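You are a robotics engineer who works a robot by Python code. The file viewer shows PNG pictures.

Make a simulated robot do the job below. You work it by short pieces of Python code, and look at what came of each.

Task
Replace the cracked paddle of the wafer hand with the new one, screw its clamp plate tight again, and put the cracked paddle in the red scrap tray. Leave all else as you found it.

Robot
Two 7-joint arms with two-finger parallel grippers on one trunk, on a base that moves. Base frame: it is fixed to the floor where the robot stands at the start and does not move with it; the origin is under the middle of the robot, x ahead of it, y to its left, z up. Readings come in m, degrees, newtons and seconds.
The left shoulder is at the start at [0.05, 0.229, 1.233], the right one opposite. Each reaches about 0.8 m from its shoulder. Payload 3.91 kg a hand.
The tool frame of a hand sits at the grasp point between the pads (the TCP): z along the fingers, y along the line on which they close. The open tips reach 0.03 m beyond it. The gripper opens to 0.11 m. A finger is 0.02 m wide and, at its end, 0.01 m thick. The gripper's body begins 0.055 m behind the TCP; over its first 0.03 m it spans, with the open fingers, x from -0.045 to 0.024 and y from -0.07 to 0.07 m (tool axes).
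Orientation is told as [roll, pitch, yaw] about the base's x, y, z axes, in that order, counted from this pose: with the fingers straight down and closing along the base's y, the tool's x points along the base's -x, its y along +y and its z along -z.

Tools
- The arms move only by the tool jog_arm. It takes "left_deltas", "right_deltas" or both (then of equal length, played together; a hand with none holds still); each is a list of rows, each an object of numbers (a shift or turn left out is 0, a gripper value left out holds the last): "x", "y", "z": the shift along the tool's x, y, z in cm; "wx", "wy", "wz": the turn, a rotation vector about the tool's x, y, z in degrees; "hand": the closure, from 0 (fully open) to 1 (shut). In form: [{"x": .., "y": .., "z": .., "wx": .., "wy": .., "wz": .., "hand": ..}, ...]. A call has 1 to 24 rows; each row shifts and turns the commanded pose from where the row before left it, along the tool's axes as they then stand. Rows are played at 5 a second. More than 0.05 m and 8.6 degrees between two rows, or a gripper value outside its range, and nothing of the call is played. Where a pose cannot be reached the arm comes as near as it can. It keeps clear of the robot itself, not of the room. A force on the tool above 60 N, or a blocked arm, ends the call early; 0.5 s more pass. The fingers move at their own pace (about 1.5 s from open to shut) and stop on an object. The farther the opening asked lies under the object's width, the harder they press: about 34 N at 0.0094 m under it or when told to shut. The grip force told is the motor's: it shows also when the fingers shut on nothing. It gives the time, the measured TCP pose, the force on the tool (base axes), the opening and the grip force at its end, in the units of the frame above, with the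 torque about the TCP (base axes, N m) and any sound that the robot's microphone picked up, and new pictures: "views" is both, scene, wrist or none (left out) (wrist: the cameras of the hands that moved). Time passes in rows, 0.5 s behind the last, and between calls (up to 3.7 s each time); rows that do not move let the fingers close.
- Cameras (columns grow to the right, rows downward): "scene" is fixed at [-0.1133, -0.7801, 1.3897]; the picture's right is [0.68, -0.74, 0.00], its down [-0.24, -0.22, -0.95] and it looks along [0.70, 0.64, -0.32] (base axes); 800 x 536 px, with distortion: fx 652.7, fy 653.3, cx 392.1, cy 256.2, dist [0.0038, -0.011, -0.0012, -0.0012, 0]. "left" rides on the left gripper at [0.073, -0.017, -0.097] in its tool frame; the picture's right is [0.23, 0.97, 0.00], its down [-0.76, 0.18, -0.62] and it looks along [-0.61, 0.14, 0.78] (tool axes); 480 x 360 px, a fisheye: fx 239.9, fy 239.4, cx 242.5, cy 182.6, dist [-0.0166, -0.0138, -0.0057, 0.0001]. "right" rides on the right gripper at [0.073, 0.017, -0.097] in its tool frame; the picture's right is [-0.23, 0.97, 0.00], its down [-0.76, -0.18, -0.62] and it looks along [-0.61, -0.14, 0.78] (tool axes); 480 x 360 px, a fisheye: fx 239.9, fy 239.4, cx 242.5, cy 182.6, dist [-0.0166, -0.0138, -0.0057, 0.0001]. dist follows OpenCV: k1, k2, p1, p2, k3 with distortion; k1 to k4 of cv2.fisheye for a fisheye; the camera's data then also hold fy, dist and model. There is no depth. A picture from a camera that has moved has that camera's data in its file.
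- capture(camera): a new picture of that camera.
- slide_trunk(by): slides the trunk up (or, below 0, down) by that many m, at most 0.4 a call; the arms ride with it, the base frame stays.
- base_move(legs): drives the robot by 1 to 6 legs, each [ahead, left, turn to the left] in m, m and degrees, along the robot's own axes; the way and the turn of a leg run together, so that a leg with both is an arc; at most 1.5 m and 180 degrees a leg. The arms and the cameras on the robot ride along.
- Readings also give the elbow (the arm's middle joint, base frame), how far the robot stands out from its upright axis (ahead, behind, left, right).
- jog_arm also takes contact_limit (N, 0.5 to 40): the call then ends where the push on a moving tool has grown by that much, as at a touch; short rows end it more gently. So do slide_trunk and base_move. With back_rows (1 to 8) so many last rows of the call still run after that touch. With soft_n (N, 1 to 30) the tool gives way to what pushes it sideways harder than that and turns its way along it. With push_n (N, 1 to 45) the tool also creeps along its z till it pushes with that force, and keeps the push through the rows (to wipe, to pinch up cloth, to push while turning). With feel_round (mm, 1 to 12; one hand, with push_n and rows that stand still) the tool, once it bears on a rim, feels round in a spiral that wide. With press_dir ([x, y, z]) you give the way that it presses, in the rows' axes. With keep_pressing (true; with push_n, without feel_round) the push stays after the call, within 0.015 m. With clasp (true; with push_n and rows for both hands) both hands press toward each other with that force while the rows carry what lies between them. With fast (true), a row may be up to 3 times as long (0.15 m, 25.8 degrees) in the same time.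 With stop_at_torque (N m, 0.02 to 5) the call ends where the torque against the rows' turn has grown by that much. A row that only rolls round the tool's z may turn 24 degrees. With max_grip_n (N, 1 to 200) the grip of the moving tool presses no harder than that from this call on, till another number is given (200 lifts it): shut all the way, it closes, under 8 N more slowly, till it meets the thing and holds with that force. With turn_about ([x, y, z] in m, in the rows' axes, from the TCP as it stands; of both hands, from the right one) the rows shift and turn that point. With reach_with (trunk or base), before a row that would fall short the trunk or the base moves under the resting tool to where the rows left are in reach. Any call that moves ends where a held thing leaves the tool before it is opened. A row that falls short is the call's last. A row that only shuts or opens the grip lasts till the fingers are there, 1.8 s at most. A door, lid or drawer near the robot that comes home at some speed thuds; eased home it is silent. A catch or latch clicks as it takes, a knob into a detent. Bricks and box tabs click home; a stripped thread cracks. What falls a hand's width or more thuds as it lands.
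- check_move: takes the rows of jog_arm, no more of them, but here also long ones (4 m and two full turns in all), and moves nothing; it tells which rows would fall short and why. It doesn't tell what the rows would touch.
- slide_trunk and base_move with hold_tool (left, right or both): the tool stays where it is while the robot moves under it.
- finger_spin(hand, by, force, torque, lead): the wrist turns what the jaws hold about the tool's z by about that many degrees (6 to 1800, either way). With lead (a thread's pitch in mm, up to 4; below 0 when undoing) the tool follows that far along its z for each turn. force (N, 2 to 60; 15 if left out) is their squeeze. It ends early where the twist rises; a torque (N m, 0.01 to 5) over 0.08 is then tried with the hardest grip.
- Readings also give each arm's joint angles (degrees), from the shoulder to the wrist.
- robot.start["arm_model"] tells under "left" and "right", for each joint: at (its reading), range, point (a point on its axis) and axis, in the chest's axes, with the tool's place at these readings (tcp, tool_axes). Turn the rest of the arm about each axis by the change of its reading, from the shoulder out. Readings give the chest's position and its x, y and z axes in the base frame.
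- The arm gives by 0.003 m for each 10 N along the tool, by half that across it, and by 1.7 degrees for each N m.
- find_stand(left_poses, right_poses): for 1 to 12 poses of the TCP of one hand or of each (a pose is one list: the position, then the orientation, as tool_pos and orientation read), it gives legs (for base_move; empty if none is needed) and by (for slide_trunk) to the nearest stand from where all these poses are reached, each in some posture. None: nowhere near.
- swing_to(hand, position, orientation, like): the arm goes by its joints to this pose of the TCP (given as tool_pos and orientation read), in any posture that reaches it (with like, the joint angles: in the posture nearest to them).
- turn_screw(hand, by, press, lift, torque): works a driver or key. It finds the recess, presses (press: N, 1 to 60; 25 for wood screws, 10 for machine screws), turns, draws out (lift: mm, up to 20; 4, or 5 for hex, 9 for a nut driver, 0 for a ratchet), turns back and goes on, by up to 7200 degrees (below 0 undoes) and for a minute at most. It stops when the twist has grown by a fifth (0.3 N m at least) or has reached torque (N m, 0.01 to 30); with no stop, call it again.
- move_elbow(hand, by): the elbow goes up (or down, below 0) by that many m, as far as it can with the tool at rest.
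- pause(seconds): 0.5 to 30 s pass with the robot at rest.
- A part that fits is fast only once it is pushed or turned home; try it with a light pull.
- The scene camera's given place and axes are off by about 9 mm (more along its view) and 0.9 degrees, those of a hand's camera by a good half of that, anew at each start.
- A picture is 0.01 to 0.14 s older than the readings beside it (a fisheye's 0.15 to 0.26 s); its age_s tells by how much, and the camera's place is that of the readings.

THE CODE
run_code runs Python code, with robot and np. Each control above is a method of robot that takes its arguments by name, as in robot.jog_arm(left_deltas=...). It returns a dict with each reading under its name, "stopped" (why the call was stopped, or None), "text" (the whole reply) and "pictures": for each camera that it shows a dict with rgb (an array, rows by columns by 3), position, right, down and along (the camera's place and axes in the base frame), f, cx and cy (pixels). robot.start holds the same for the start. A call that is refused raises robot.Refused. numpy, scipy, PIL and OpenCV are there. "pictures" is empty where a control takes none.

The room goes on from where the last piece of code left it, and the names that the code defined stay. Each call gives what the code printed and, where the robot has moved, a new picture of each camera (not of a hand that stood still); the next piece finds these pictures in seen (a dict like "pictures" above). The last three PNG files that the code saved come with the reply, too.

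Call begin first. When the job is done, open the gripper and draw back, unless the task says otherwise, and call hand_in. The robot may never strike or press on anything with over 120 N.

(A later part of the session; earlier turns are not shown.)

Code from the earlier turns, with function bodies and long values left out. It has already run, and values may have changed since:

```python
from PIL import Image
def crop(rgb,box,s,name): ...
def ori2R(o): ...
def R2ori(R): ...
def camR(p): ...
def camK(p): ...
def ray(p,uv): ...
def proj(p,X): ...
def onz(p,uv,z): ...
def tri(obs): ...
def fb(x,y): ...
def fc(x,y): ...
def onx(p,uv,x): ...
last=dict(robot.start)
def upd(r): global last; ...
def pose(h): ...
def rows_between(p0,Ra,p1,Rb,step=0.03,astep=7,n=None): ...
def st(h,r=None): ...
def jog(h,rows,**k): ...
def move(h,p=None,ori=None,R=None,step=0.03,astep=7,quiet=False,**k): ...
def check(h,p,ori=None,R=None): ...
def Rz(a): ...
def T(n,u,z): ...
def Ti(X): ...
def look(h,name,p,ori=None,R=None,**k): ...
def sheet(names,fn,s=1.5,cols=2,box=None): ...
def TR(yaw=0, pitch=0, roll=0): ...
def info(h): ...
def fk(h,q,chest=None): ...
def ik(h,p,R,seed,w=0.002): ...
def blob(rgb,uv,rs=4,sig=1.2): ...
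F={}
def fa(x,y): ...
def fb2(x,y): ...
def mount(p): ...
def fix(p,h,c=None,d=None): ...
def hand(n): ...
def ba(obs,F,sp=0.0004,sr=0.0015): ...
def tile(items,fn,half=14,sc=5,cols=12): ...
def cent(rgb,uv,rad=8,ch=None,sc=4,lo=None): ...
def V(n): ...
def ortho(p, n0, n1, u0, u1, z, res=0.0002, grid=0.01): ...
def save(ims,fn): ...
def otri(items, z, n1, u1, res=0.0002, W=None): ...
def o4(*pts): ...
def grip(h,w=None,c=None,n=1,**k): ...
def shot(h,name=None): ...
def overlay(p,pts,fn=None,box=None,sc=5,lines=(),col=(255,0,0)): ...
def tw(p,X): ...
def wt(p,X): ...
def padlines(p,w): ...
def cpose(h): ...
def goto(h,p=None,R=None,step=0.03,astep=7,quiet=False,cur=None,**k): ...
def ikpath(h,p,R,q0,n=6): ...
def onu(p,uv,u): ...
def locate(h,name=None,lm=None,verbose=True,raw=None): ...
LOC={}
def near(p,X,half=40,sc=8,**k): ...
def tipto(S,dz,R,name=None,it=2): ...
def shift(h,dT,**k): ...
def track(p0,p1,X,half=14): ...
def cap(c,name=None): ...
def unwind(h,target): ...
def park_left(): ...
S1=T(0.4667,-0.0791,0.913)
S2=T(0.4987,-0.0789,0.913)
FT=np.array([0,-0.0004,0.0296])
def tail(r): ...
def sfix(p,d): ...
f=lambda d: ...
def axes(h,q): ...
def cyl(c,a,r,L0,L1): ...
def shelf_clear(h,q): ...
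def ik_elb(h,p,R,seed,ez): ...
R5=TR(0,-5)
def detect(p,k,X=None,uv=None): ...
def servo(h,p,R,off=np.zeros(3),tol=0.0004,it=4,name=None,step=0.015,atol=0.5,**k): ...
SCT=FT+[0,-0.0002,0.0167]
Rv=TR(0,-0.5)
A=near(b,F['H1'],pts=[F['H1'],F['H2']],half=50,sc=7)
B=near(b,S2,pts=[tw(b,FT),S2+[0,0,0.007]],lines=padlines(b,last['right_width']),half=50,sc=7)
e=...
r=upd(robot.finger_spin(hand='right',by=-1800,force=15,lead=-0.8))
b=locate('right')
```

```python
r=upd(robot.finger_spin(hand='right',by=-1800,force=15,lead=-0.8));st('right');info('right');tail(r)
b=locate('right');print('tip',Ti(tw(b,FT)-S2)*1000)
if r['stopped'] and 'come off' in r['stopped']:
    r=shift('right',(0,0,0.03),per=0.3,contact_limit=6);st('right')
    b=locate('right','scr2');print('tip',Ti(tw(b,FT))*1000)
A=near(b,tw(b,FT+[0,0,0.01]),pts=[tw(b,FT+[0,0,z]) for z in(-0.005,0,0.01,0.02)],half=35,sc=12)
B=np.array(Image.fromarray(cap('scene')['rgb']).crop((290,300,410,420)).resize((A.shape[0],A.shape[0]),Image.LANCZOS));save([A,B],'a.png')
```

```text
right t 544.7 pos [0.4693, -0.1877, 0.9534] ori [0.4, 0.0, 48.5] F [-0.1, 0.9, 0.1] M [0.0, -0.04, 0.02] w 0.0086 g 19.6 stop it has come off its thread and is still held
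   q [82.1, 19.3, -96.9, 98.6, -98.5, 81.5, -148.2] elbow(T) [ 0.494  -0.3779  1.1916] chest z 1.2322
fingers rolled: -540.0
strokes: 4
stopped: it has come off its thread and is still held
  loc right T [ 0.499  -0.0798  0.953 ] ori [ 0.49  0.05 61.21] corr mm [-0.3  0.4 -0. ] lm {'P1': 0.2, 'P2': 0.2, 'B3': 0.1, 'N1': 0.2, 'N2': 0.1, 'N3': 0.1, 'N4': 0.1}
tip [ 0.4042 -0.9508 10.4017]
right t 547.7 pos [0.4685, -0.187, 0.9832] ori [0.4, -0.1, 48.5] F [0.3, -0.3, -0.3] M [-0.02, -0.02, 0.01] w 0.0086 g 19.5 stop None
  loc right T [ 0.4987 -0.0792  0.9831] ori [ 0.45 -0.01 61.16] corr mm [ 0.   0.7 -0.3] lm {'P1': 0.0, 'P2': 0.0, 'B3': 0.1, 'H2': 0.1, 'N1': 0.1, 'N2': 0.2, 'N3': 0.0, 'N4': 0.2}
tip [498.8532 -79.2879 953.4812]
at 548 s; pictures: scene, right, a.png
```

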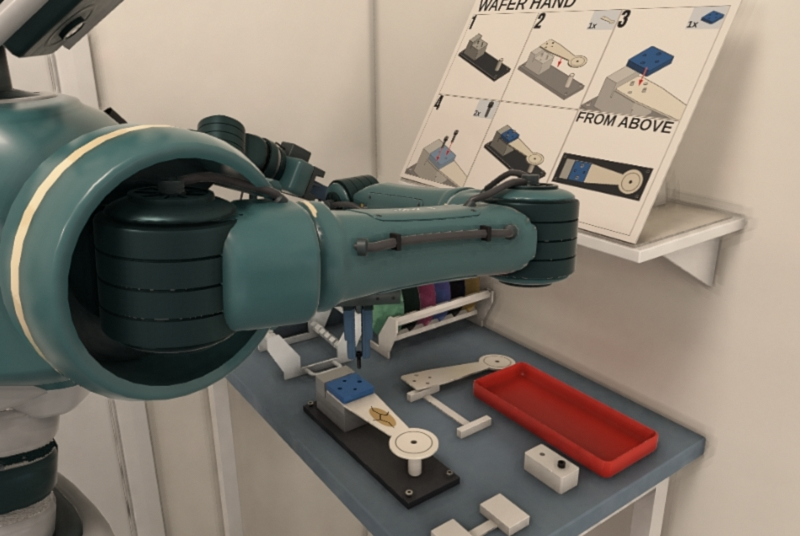

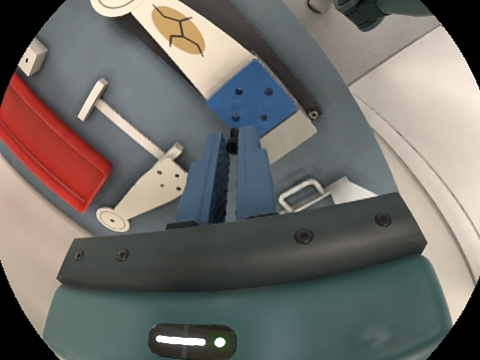

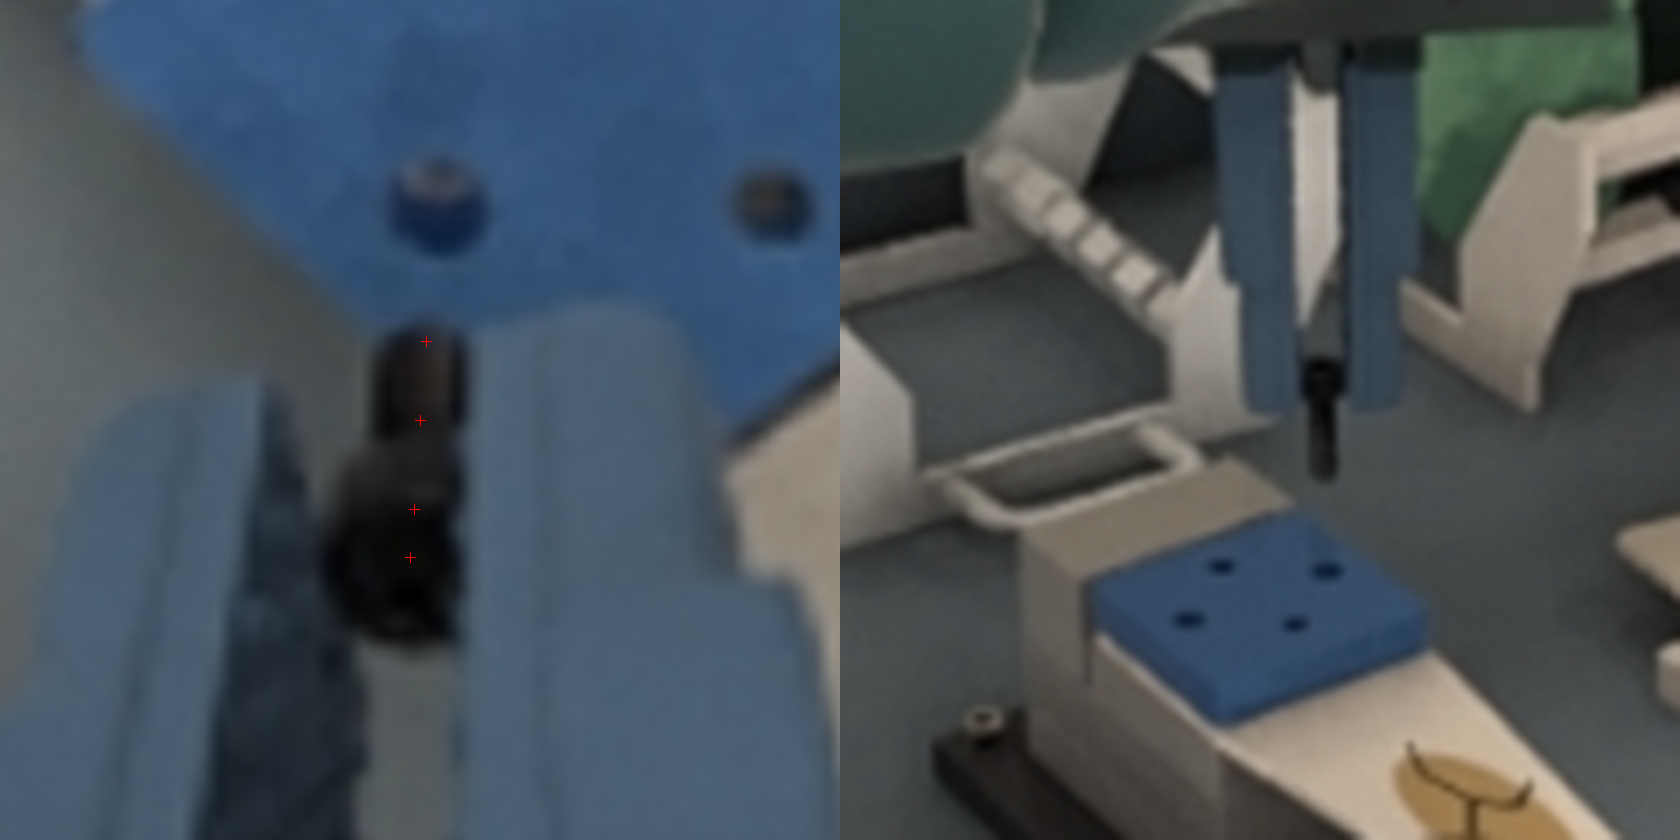

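```python
q=LOC['h1done']; c=cent(q['rgb'],proj(q,F['H1']+[0,0,0.003]),15); F['Dh']=onz(q,c,F['H1'][2]+0.003); print(Ti(F['Dh']-F['H1'])*1000)
LM=['D','B2','Dh','H2']
SCT=FT+[0,-0.0002,0.0172]
move('right',T(0.53,-0.2,0.985),R=TR(30))
move('right',T(0.56,-0.29,0.96),R=TR(0,-5))
move('right',F['H2']+T(-0.035,0,0.007)-R5@SCT,R=R5,step=0.015)
b=locate('right');e=Ti(tw(b,SCT)-F['H2']);print('tip',e*1000)
shift('right',(0,-e[1],0.0035-e[2]))
shift('right',(-e[0],0,0),per=0.7,contact_limit=3);st('right');print('clear',shelf_clear('right',last['right_joint angles']))
LM=['Dh']
b=servo('right',F['H2']+[0,0,0.0025],R5,SCT,tol=0.0005,it=3,atol=1.0)
near(b,tw(b,SCT),fn='a.png',pts=[tw(b,SCT),F['Dh'],F['H2']],half=60,sc=8)
```

```text
[0.8356 0.159  3.    ]
right t 549.8 pos [0.4736, -0.3095, 0.9852] ori [0.0, -0.3, 17.4] F [0.9, -0.2, -0.5] M [-0.05, 0.0, 0.03] w 0.0086 g 19.6 stop None
right t 551.3 pos [0.4808, -0.4072, 0.9593] ori [-0.3, -4.8, -12.6] F [-0.2, -0.4, -0.4] M [-0.01, -0.01, -0.01] w 0.0086 g 19.5 stop None
right t 552.4 pos [0.5036, -0.429, 0.9283] ori [0.2, -5.1, -12.6] F [0.0, 0.0, -0.3] M [-0.01, 0.01, 0.02] w 0.0086 g 19.7 stop None
  loc right T [ 0.5862 -0.309   0.9283] ori [ 0.15 -5.17  0.06] corr mm [0. 0. 0.] lm {}
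tip [-33.5231  -0.6205   7.9891]
right t 555.3 pos [0.5358, -0.4367, 0.9234] ori [0.2, -5.1, -12.6] F [0.1, 0.4, 0.0] M [0.01, -0.01, 0.01] w 0.0086 g 19.6 stop None
clear 0.010546395520688626
   it 0 [-0.37 -0.03  0.51] [ 0.12 -0.17  0.03] ['Dh']
right t 555.9 pos [0.5357, -0.4367, 0.9234] ori [0.1, -5.2, -12.6] F [-0.6, 0.1, -0.6] M [-0.04, 0.0, -0.03] w 0.0086 g 19.8 stop None
at 556 s; pictures: scene, right, a.png
```

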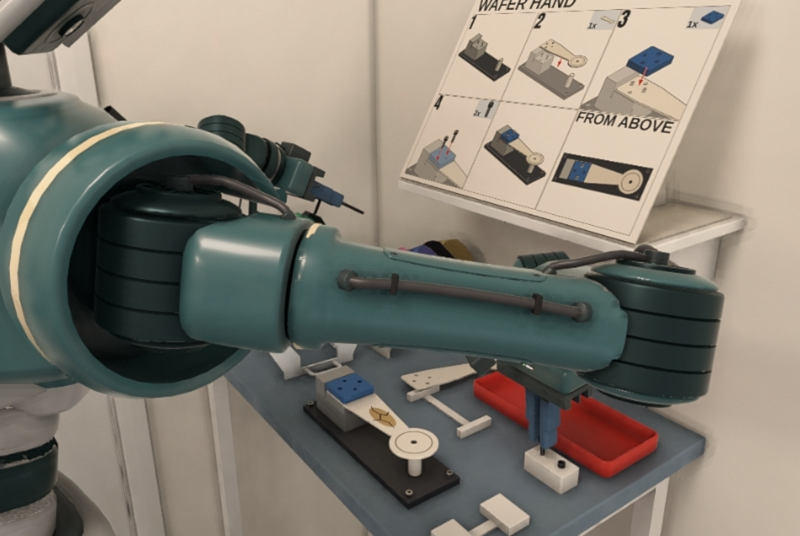

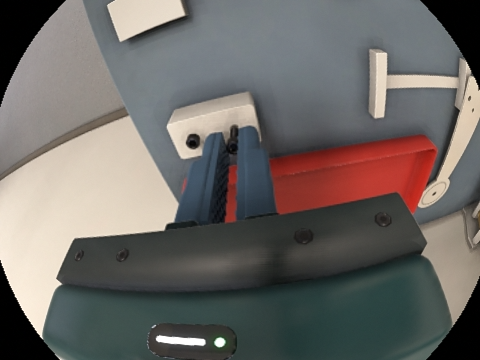

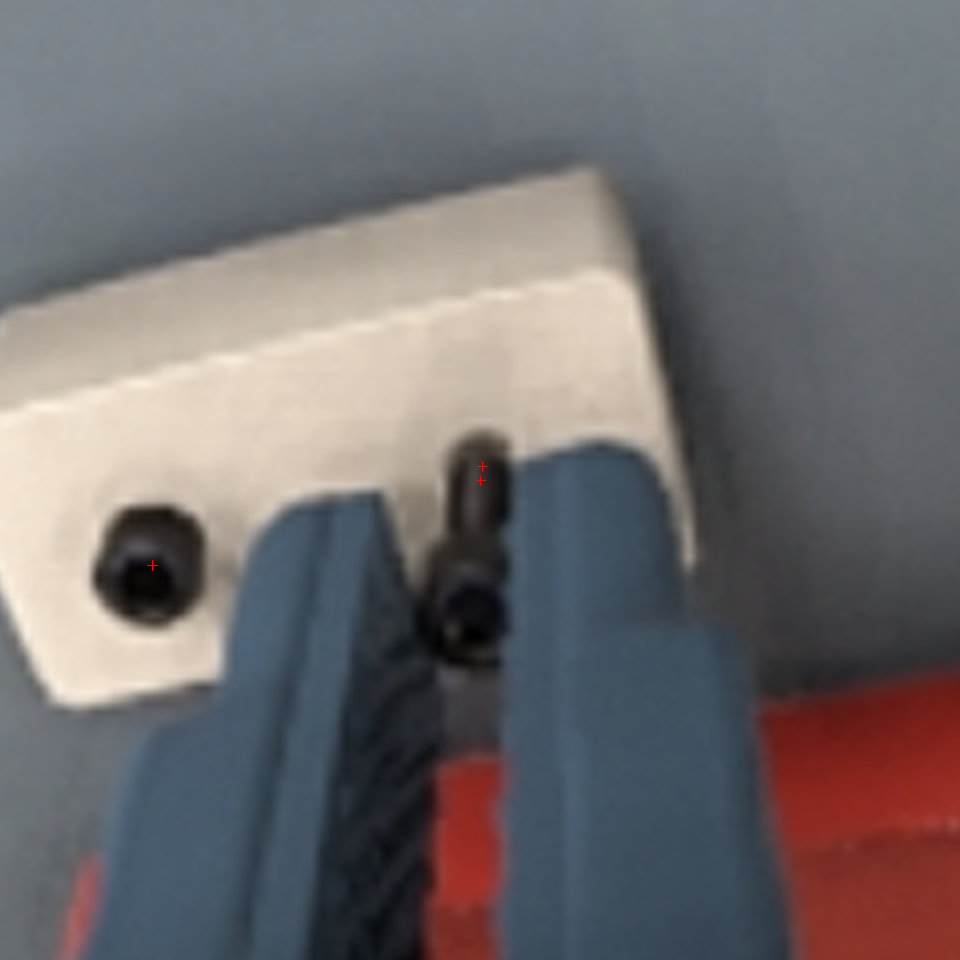

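```python
def insert_holder(H):
    r=shift('right',(0.0003,0,-0.006),per=0.06,contact_limit=3);st('right')
    if r['stopped']: return False
    b=locate('right');print('tip',Ti(tw(b,SCT)-H)*1000)
    r=goto('right',H+[0,0,-0.0055]-Rv@SCT,Rv,astep=0.6,cur=(b['tcp'],b['R']),contact_limit=4,quiet=True);st('right')
    b=locate('right');e=Ti(tw(b,SCT)-H);print('tip',e*1000,'clear',shelf_clear('right',last['right_joint angles']))
    if r['stopped']: return False
    r=shift('right',(-e[0]*0.5,-e[1]*0.5,-0.0155-e[2]),per=0.08,contact_limit=3);st('right')
    b=locate('right');e=Ti(tw(b,SCT)-H);print('tip',e*1000)
    return e[2]<-0.013
ok=insert_holder(F['H2']);print(ok)
if ok:
    shift('right',(0,0,0.0005));grip('right',0.018);shift('right',(0,0,0.011),per=0.3)
b=locate('right','h2done')
near(b,tw(b,SCT),fn='a.png',pts=[F['Dh'],F['H2']],half=60,sc=8)
```

```text
right t 558.5 pos [0.5379, -0.4347, 0.9168] ori [0.1, -5.2, -12.6] F [0.1, -0.7, -0.6] M [-0.01, -0.02, 0.04] w 0.0086 g 18.8 stop None
  loc right T [ 0.6195 -0.3075  0.9176] ori [ 0.1  -5.11  0.02] corr mm [-0.5  0.1 -0.3] lm {'Dh': 0.0}
tip [-0.2937  0.8638 -2.656 ]
right t 561.1 pos [0.5413, -0.4386, 0.9152] ori [0.4, -0.5, -12.7] F [-0.2, -0.5, -0.5] M [0.01, -0.02, 0.03] w 0.0086 g 19.5 stop None
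  loc right T [ 0.6236 -0.3089  0.9148] ori [ 0.33 -0.49  0.02] corr mm [0. 0. 0.] lm {}
tip [ 0.0624 -0.3391 -5.7323] clear 0.009924246048750307
right t 564.7 pos [0.5421, -0.4389, 0.9047] ori [0.4, -0.5, -12.7] F [-0.1, -0.5, 0.0] M [0.02, 0.01, -0.05] w 0.0086 g 20.0 stop None
  loc right T [ 0.624  -0.3091  0.9043] ori [ 0.38 -0.47 -0.  ] corr mm [-0.8 -0.3 -0.1] lm {'Dh': 0.0}
tip [  0.4115  -0.5232 -16.1476]
True
right t 566.6 pos [0.5423, -0.4386, 0.9047] ori [-0.1, -0.2, -12.7] F [0.6, -0.6, 0.0] M [0.02, 0.0, -0.03] w 0.0178 g 0.0 stop None
  loc right T [ 0.6243 -0.3086  0.9156] ori [-0.1  -0.18  0.04] corr mm [0.8 0.6 0. ] lm {'Dh': 0.1}
at 568 s; pictures: scene, right, a.png
```

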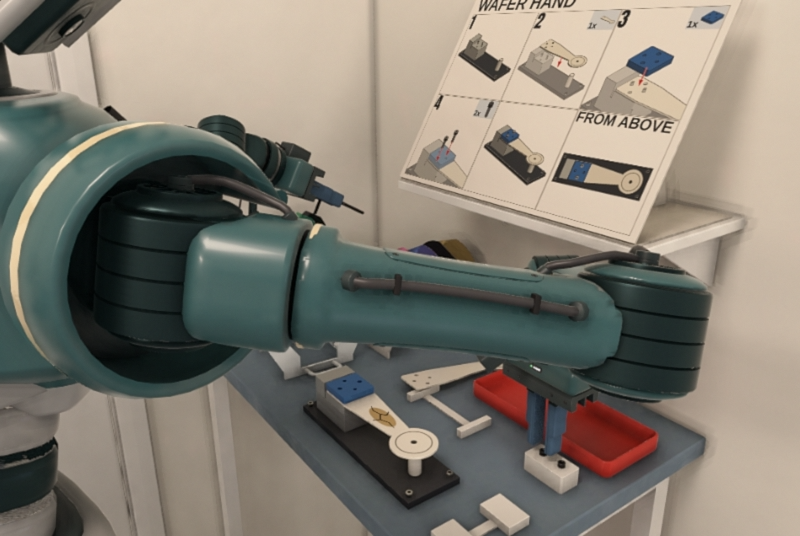

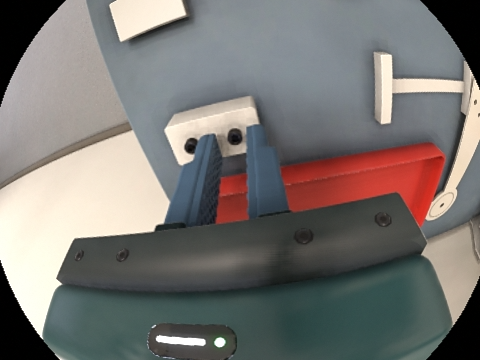

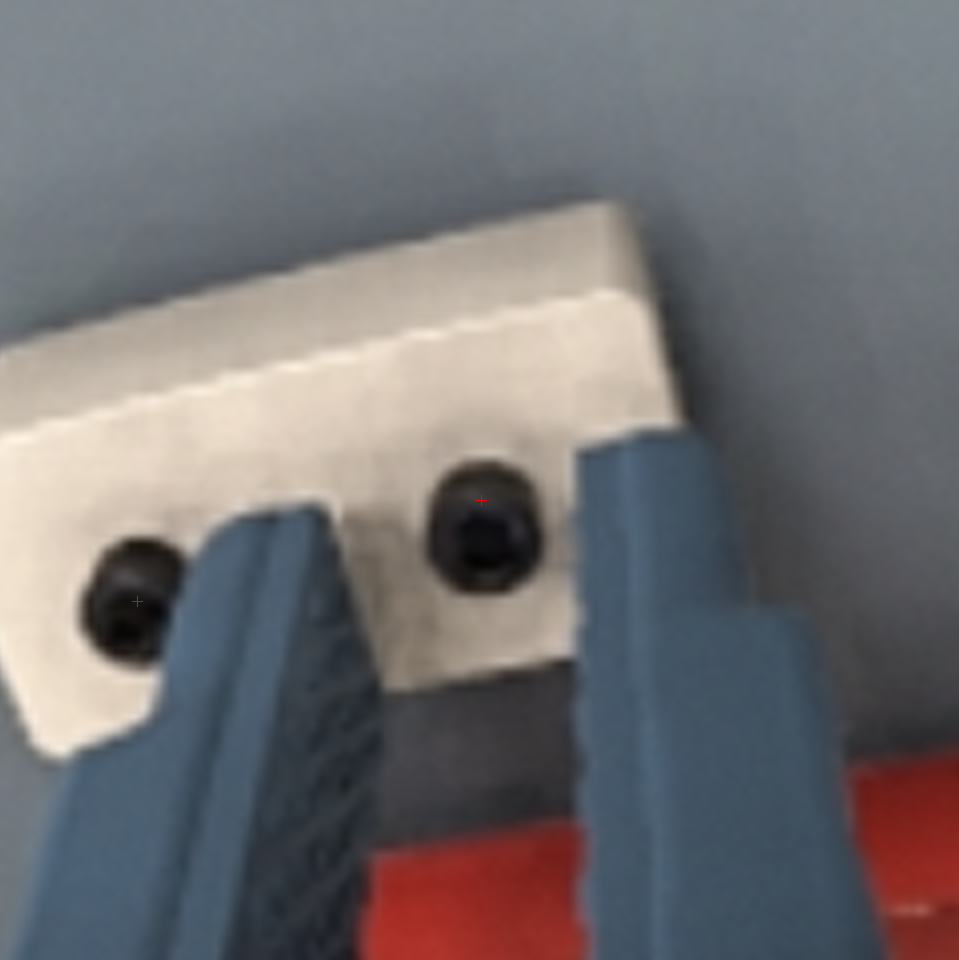

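```python
shift('right',(-0.06,0,0),per=1.5);shift('right',(0,0,0.04))
grip('right',0.11)
LM=['D','P1','P2','B1','B2','B3','B4','N1','N2','N3','N4','ND']
move('right',T(0.61,-0.30,0.96),R=TR(0,-25));print('clear',shelf_clear('right',last['right_joint angles']));t1=locate('right','rt1')
move('right',T(0.61,-0.15,0.96),R=TR(0,-25));t2=locate('right','rt2')
move('right',T(0.61,-0.07,0.96),R=TR(0,-25));t3=locate('right','rt3')
move('right',T(0.52,-0.10,0.975),R=TR(0))
sheet(['rt1','rt2','rt3'],'a.png',1.3,3)
save([ortho(q,0.53,0.83,-0.40,0.0,0.868,0.0005,0.02) for q in(t1,t2)],'b.png')
```

```text
right t 572.2 pos [0.4835, -0.4236, 0.9562] ori [-0.1, -0.1, -12.7] F [0.8, -0.1, 0.3] M [0.0, 0.02, 0.0] w 0.1099 g 0.1 stop None
right t 573.4 pos [0.5292, -0.4292, 0.9597] ori [0.1, -24.9, -12.9] F [0.8, 0.4, 0.4] M [-0.01, -0.01, -0.01] w 0.1099 g 0.0 stop None
clear 0.0796210779329407
  loc right T [ 0.6092 -0.303   0.9601] ori [  0.15 -25.03  -0.12] corr mm [-0.3 -0.1  0.1] lm {'N2': 0.1, 'N3': 0.1, 'N4': 0.2, 'ND': 0.2}
right t 575.7 pos [0.5622, -0.281, 0.9591] ori [0.0, -24.9, -12.9] F [0.5, 0.1, -0.4] M [0.02, 0.01, 0.01] w 0.1099 g 0.1 stop None
  loc right T [ 0.6096 -0.1503  0.9592] ori [ -0.03 -25.25  -0.06] corr mm [0.1 0.4 0.2] lm {'N1': 0.2, 'N2': 0.0, 'N3': 0.1, 'N4': 0.1, 'ND': 0.2}
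right t 577.4 pos [0.5803, -0.2004, 0.9608] ori [0.1, -24.9, -12.8] F [0.3, -0.2, 0.4] M [-0.02, 0.02, -0.02] w 0.1099 g 0.1 stop None
  loc right T [ 0.6111 -0.0681  0.9604] ori [  0.11 -24.95  -0.07] corr mm [0.5 0.  0.3] lm {'N1': 0.3, 'N2': 0.1, 'N3': 0.1, 'N4': 0.0, 'ND': 0.1}
right t 579.3 pos [0.4857, -0.2112, 0.9766] ori [0.1, 0.0, -12.9] F [0.4, -0.2, 0.4] M [0.0, 0.03, 0.01] w 0.1099 g 0.1 stop None
at 579 s; pictures: scene, right, a.png, b.png
```

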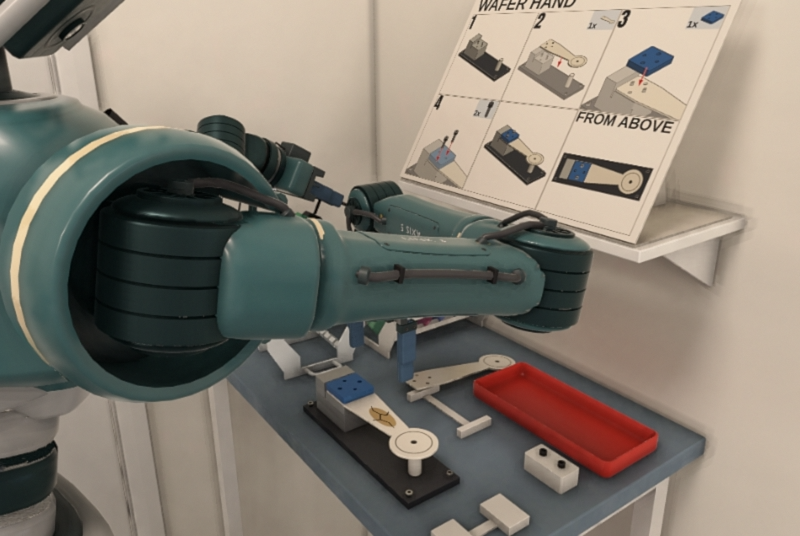

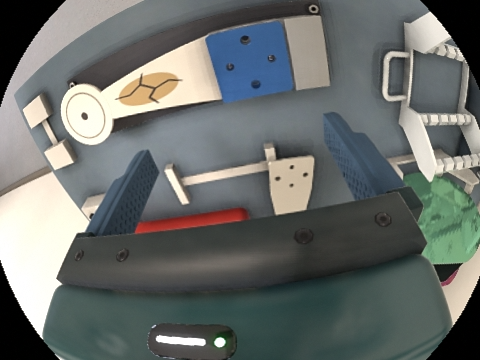

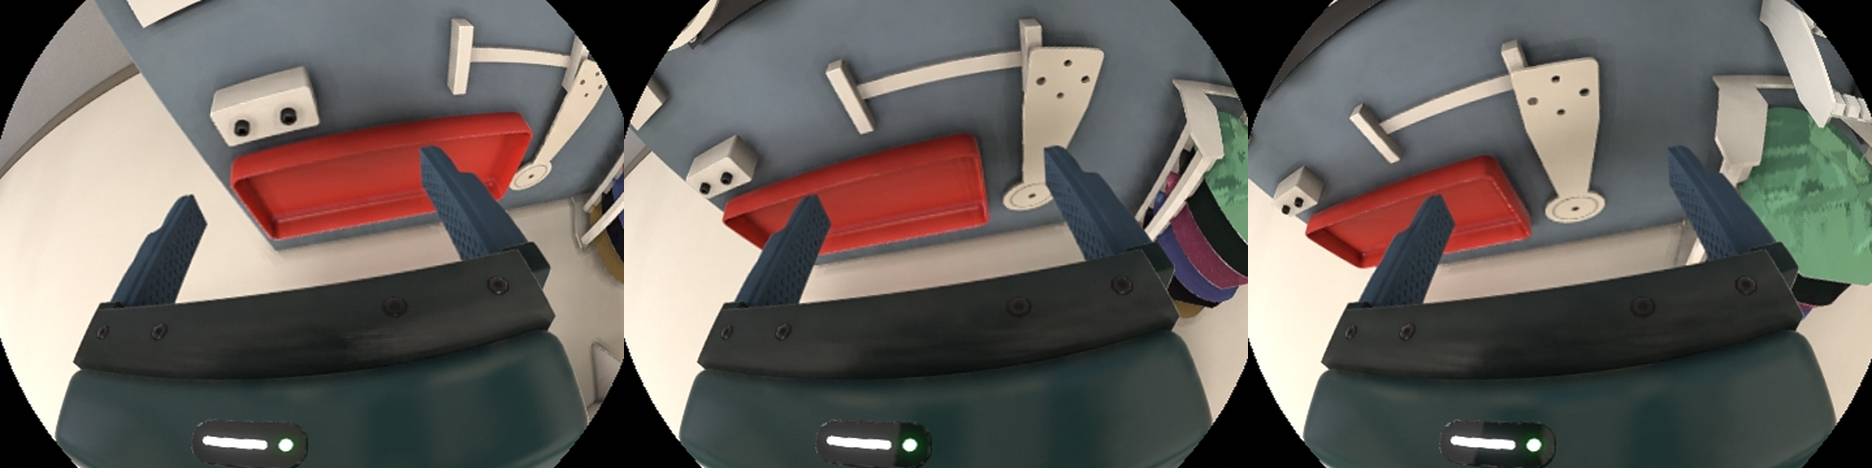

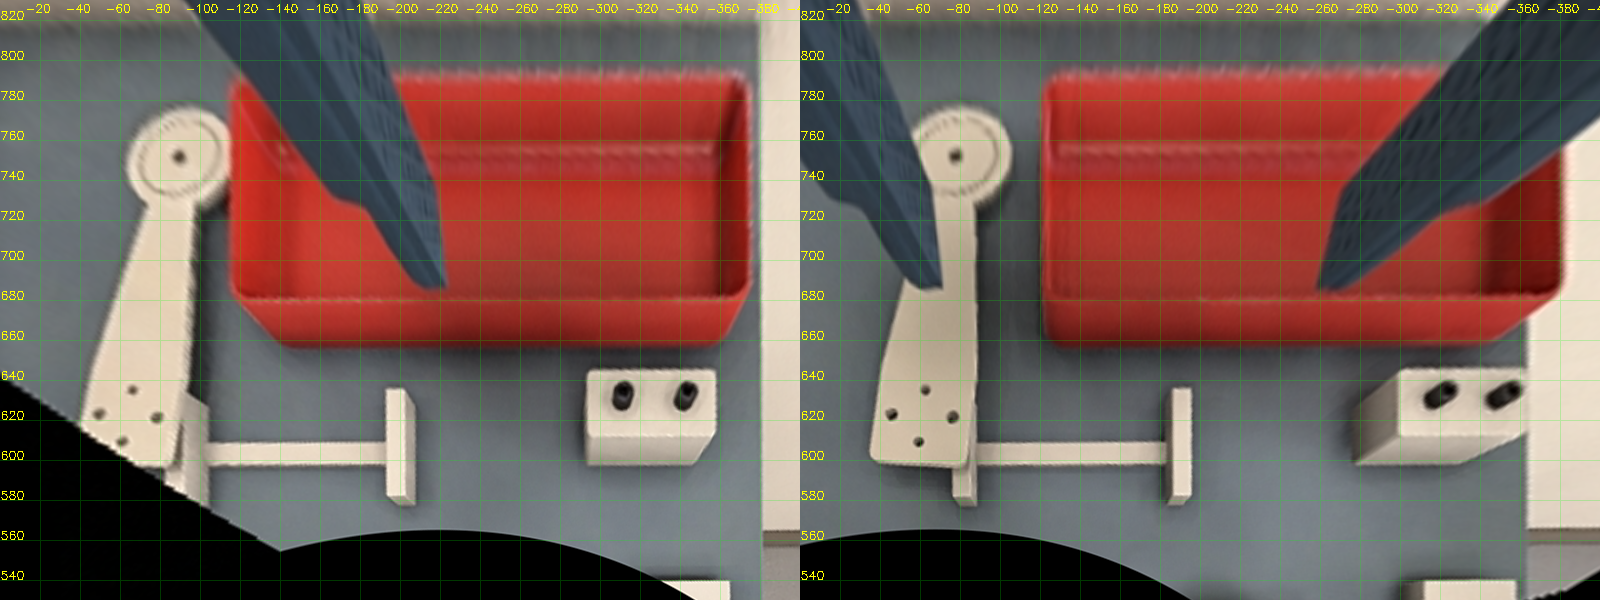

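```python
PC=T(0.48265,-0.0791,0.913); RP=TR(-89.7)
move('right',PC+[0,0,0.025]-RP@FT,R=RP);info('right')
grip('right',0.062)
F['Q1']=S1.copy();F['Q2']=S2.copy()
LM=['D','P1','P2','B1','B2','B3','B4','N1','N2','N3','N4']
b=servo('right',PC+[0,0,0.005],RP,FT,tol=0.0005,it=3)
near(b,PC,fn='a.png',pts=[tw(b,FT),F['P1'],F['P2'],S1,S2],lines=padlines(b,last['right_width']),half=70,sc=7)
```

```text
right t 582.6 pos [0.4527, -0.1839, 0.9663] ori [0.1, 0.0, -102.4] F [0.0, 0.2, 1.1] M [0.01, 0.0, -0.02] w 0.1099 g 0.0 stop None
   q [70.8, 19.4, -82.3, 102.7, -107.5, 95.0, 3.6] elbow(T) [ 0.4816 -0.3816  1.1359] chest z 1.2309
right t 583.7 pos [0.4527, -0.1841, 0.9662] ori [0.1, -0.1, -102.4] F [-0.8, 0.5, -0.1] M [-0.03, 0.02, 0.03] w 0.0615 g 0.1 stop None
   it 0 [-0.06 -1.88 17.91] [-0.08 -0.11 -0.02] ['P1', 'P2', 'B3', 'B4', 'N1', 'N2', 'N3', 'N4']
   it 1 [-0.41  0.52  0.04] [-0.02 -0.07 -0.02] ['P1', 'P2', 'B3', 'B4', 'N1', 'N2', 'N3', 'N4']
   it 2 [ 0.44 -0.02  0.15] [-0.03 -0.08 -0.02] ['P1', 'P2', 'B3', 'B4', 'N1', 'N2', 'N3', 'N4']
right t 586.9 pos [0.4538, -0.183, 0.9479] ori [0.1, -0.1, -102.4] F [-0.8, 1.0, -0.3] M [0.01, -0.01, 0.01] w 0.0615 g 0.0 stop None
at 587 s; pictures: scene, right, a.png
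```

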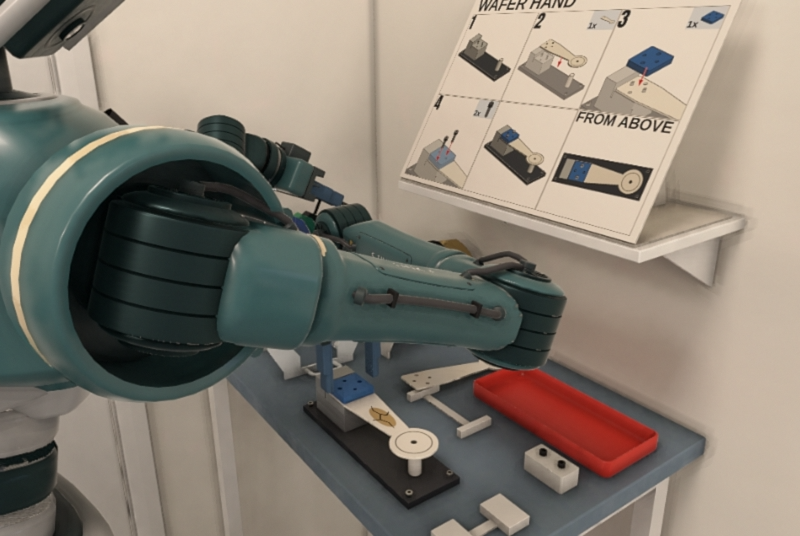

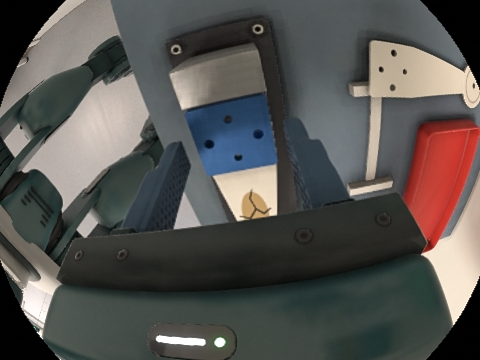

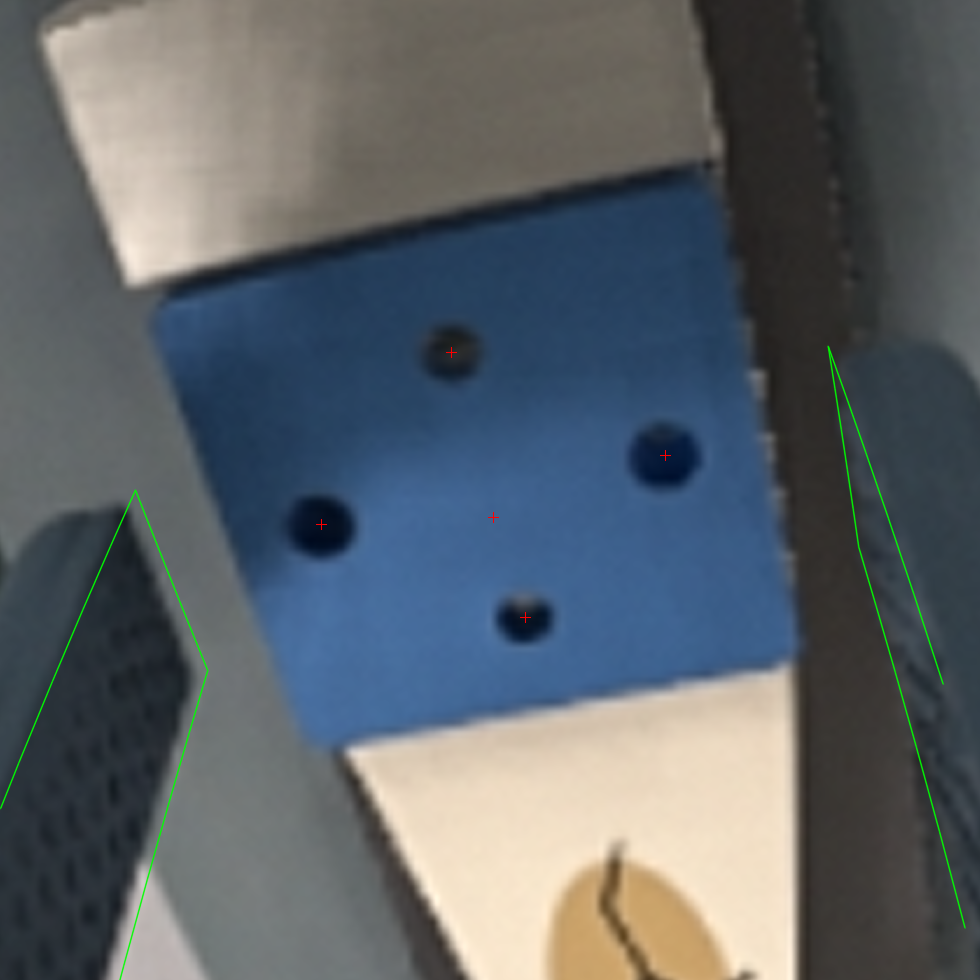

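```python
shift('right',(-0.0003,0,-0.0128),per=0.2,contact_limit=3)
b=servo('right',PC+[0,0,-0.0076],RP,FT,tol=0.0005,it=2)
grip('right',0.054)
grip('right',c=1.0,n=3,max_grip_n=20)
b=locate('right','plate_grip');st('right');print('tip',Ti(tw(b,FT)-PC)*1000)
PG=b
near(b,PC,fn='a.png',pts=[tw(b,FT),F['P1'],F['P2'],S1,S2],half=70,sc=7)
```

```text
it 0 [ 0.55 -0.15 -0.52] [-0.04 -0.08  0.03] ['P1', 'P2', 'B3', 'B4', 'N1', 'N2', 'N3', 'N4']
   it 1 [-0.05  0.39  0.77] [-0.02 -0.07  0.02] ['P1', 'P2', 'B3', 'B4', 'N1', 'N2', 'N3', 'N4']
right t 590.7 pos [0.4534, -0.1822, 0.9351] ori [0.1, -0.1, -102.4] F [0.3, 0.6, 0.7] M [-0.01, 0.03, -0.01] w 0.0615 g 0.0 stop None
right t 591.5 pos [0.4534, -0.1822, 0.9351] ori [0.1, -0.1, -102.4] F [0.4, -0.1, 0.1] M [0.0, 0.0, 0.0] w 0.0537 g 0.1 stop None
right t 592.9 pos [0.4534, -0.1822, 0.9351] ori [0.2, -0.1, -102.4] F [0.6, -0.8, 2.6] M [-0.06, -0.02, -0.01] w 0.0497 g 20.3 stop None
  loc right T [ 0.4828 -0.0787  0.9358] ori [  0.24  -0.03 -89.69] corr mm [-0.2 -0.8  0.6] lm {'P1': 0.1, 'P2': 0.2, 'B3': 0.0, 'B4': 0.0, 'N1': 0.1, 'N2': 0.0, 'N3': 0.0, 'N4': 0.0}
right t 593.5 pos [0.4534, -0.1822, 0.9351] ori [0.2, -0.1, -102.4] F [0.1, 0.6, 2.1] M [-0.03, -0.06, -0.01] w 0.0497 g 19.9 stop None
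tip [-0.1161  0.4044 -6.8208]
at 594 s; pictures: scene, right, a.png
```

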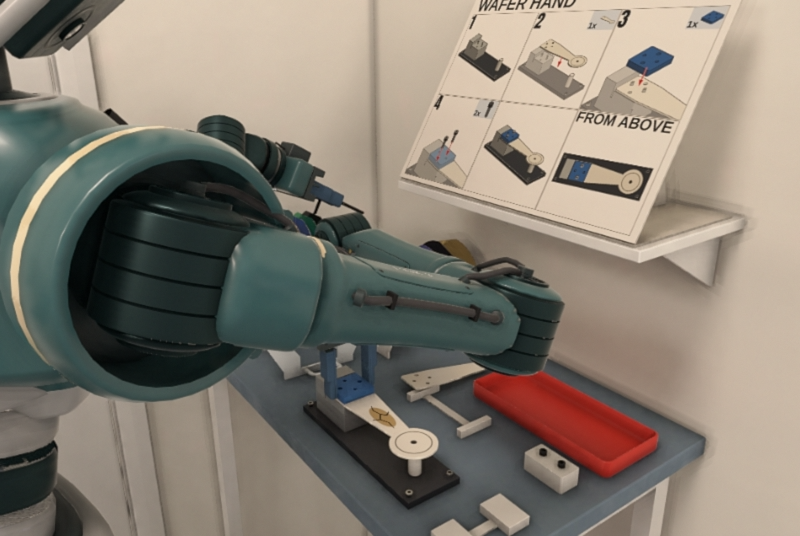

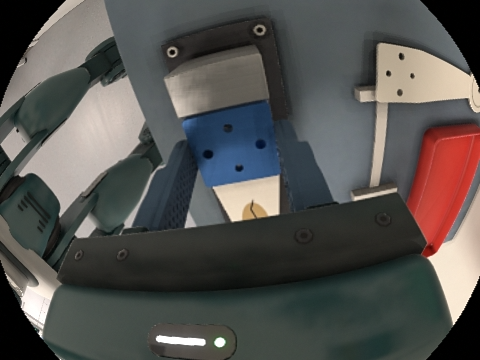

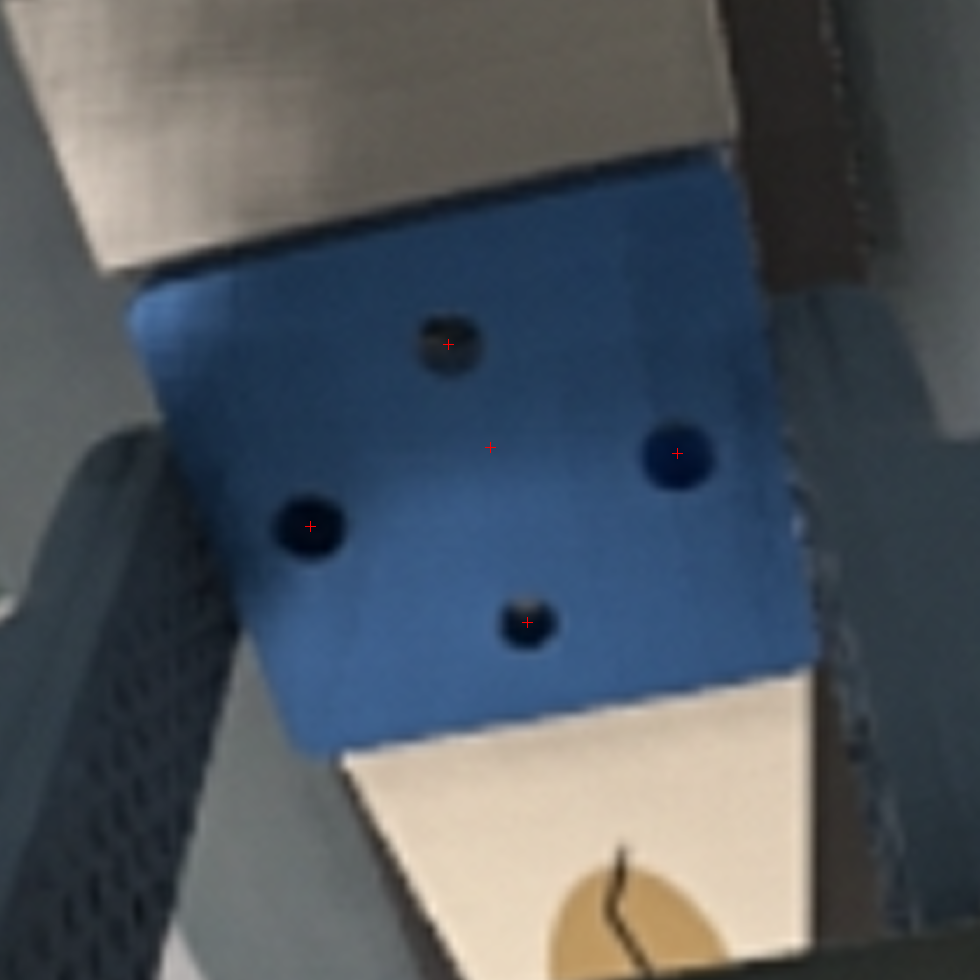

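```python
r=shift('right',(0,0,0.016),per=0.1,contact_limit=10);st('right')
if not r['stopped']:
    shift('right',(0,0,0.02),per=0.5)
LM=['D','B1','B2','B3','B4','N1','N2','N3','N4']
b=locate('right','plate_up');st('right')
hl=wt(PG,np.array([F['P1'],F['P2'],S1,S2]))
near(b,tw(b,FT),fn='a.png',pts=list(tw(b,hl)),half=80,sc=6)
crop(cap('scene')['rgb'],(290,330,450,480),6,'b.png')
```

```text
right t 597.1 pos [0.453, -0.1828, 0.9507] ori [0.1, 0.0, -102.4] F [-0.1, 0.0, -0.7] M [0.04, 0.04, -0.03] w 0.0497 g 20.2 stop None
  loc right T [ 0.482  -0.0797  0.9712] ori [  0.15  -0.05 -89.72] corr mm [0.3 0.2 0.7] lm {'B3': 0.1, 'B4': 0.1, 'N1': 0.1, 'N2': 0.0, 'N3': 0.1, 'N4': 0.0}
right t 598.9 pos [0.4515, -0.184, 0.9706] ori [0.1, -0.1, -102.4] F [0.2, 0.3, -1.4] M [-0.01, 0.02, -0.01] w 0.0497 g 20.1 stop None
at 599 s; pictures: scene, right, a.png, b.png
```

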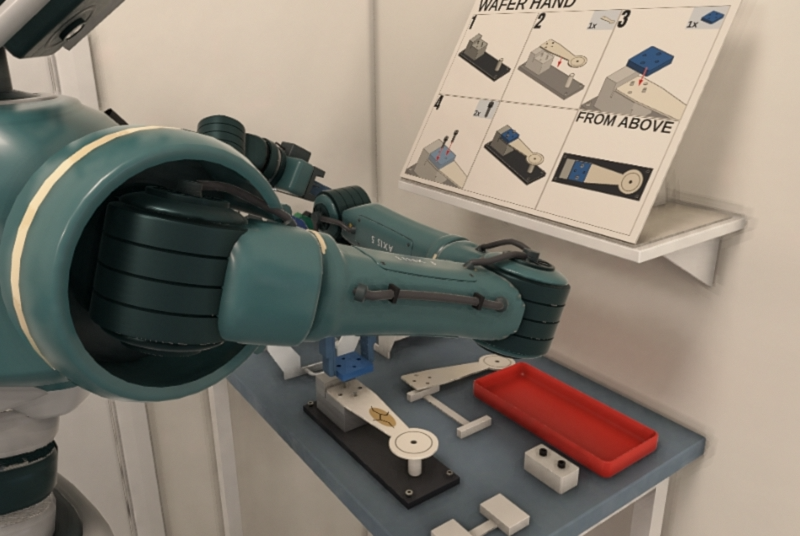

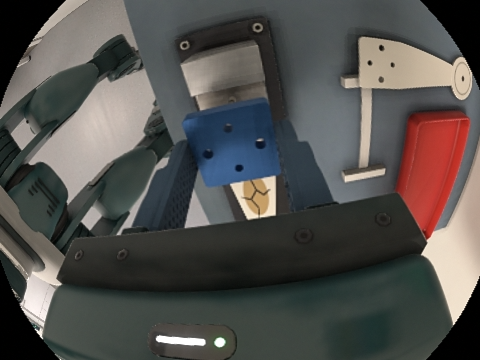

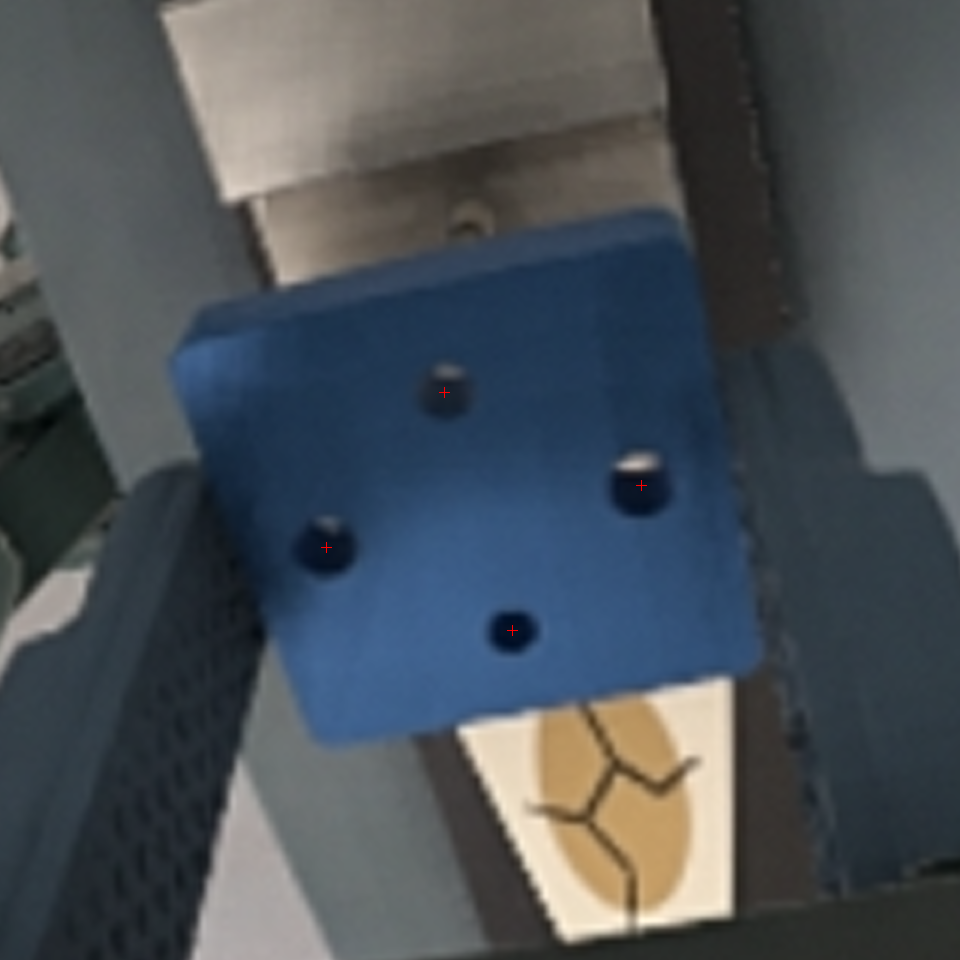

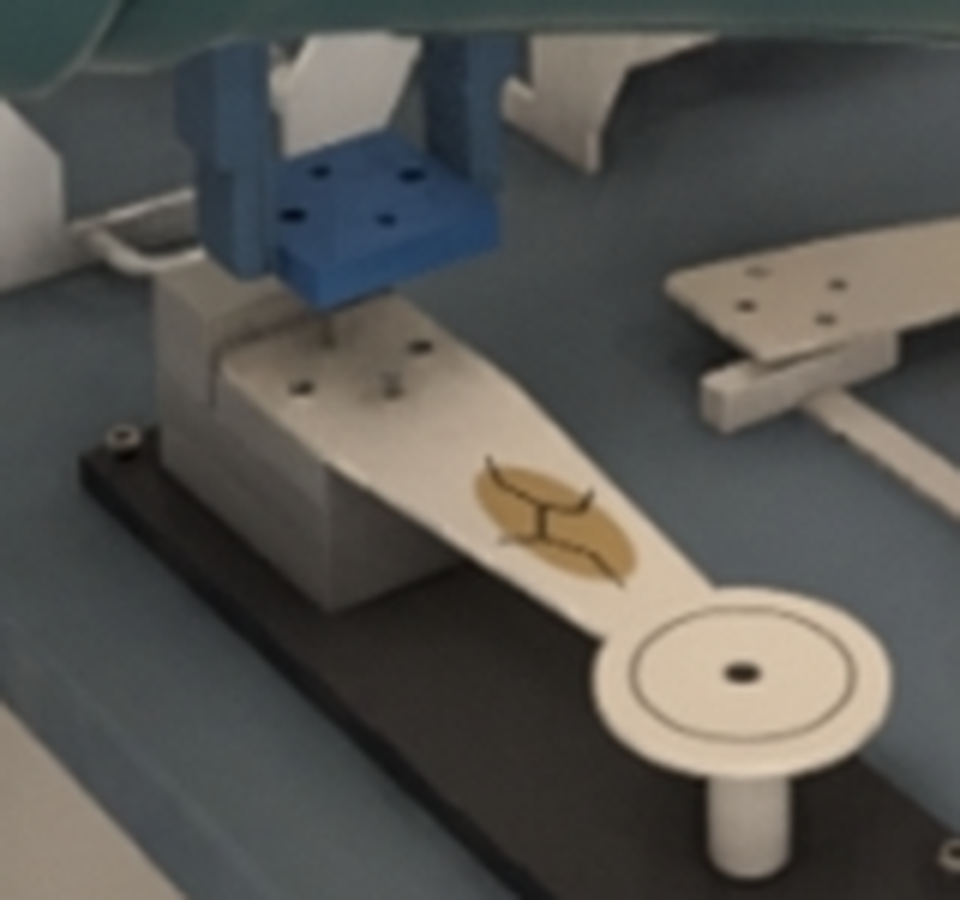

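```python
PSPOT=T(0.580,-0.250,0.85)
move('right',T(0.575,-0.25,0.965),R=RP);info('right');print('clear',shelf_clear('right',last['right_joint angles']))
move('right',PSPOT+[0,0,0.0032+0.012]-RP@FT,R=RP,step=0.015)
b=locate('right');print(Ti(tw(b,FT))*1000)
r=jog('right',[dict(z=0.15)]*5+[dict(z=0.06)]*18,contact_limit=3);st('right')
b=locate('right','plate_down');print(Ti(tw(b,FT))*1000);st('right')
```

```text
right t 600.8 pos [0.5076, -0.3669, 0.966] ori [0.0, 0.0, -102.4] F [-0.2, 0.5, -0.7] M [0.02, 0.02, -0.01] w 0.0497 g 19.8 stop None
   q [70.6, 46.3, -78.7, 103.4, -103.6, 90.2, -22.0] elbow(T) [ 0.4455 -0.5177  1.1565] chest z 1.2309
clear 0.03187622253787148
right t 602.2 pos [0.5117, -0.3735, 0.8939] ori [0.1, -0.1, -102.4] F [-0.3, -0.3, -1.0] M [0.0, 0.0, 0.0] w 0.0497 g 20.4 stop None
  loc right T [ 0.5817 -0.2515  0.8942] ori [  0.08  -0.07 -89.69] corr mm [-0.3  0.1 -0.3] lm {'D': 0.1, 'B2': 0.1}
[ 581.3871 -251.5579  864.5627]
right t 606.5 pos [0.5111, -0.373, 0.8829] ori [0.1, 0.0, -102.4] F [0.1, 1.1, 0.0] M [0.0, -0.01, -0.01] w 0.0497 g 20.1 stop stopped in row 16 (right hand): the force on the tool changed by as much as was asked; the commanded pose now lies on the row's line, as far along as the tool got
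  loc right T [ 0.581  -0.2514  0.8829] ori [  0.12  -0.02 -89.73] corr mm [ 0.1 -0.  -0.2] lm {'D': 0.1, 'B2': 0.1}
[ 580.6794 -251.3654  853.2658]
right t 607.1 pos [0.5111, -0.373, 0.8829] ori [0.1, 0.0, -102.4] F [-0.2, 0.1, 0.3] M [0.0, 0.0, 0.02] w 0.0497 g 19.7 stop None
at 607 s; pictures: scene, right
```

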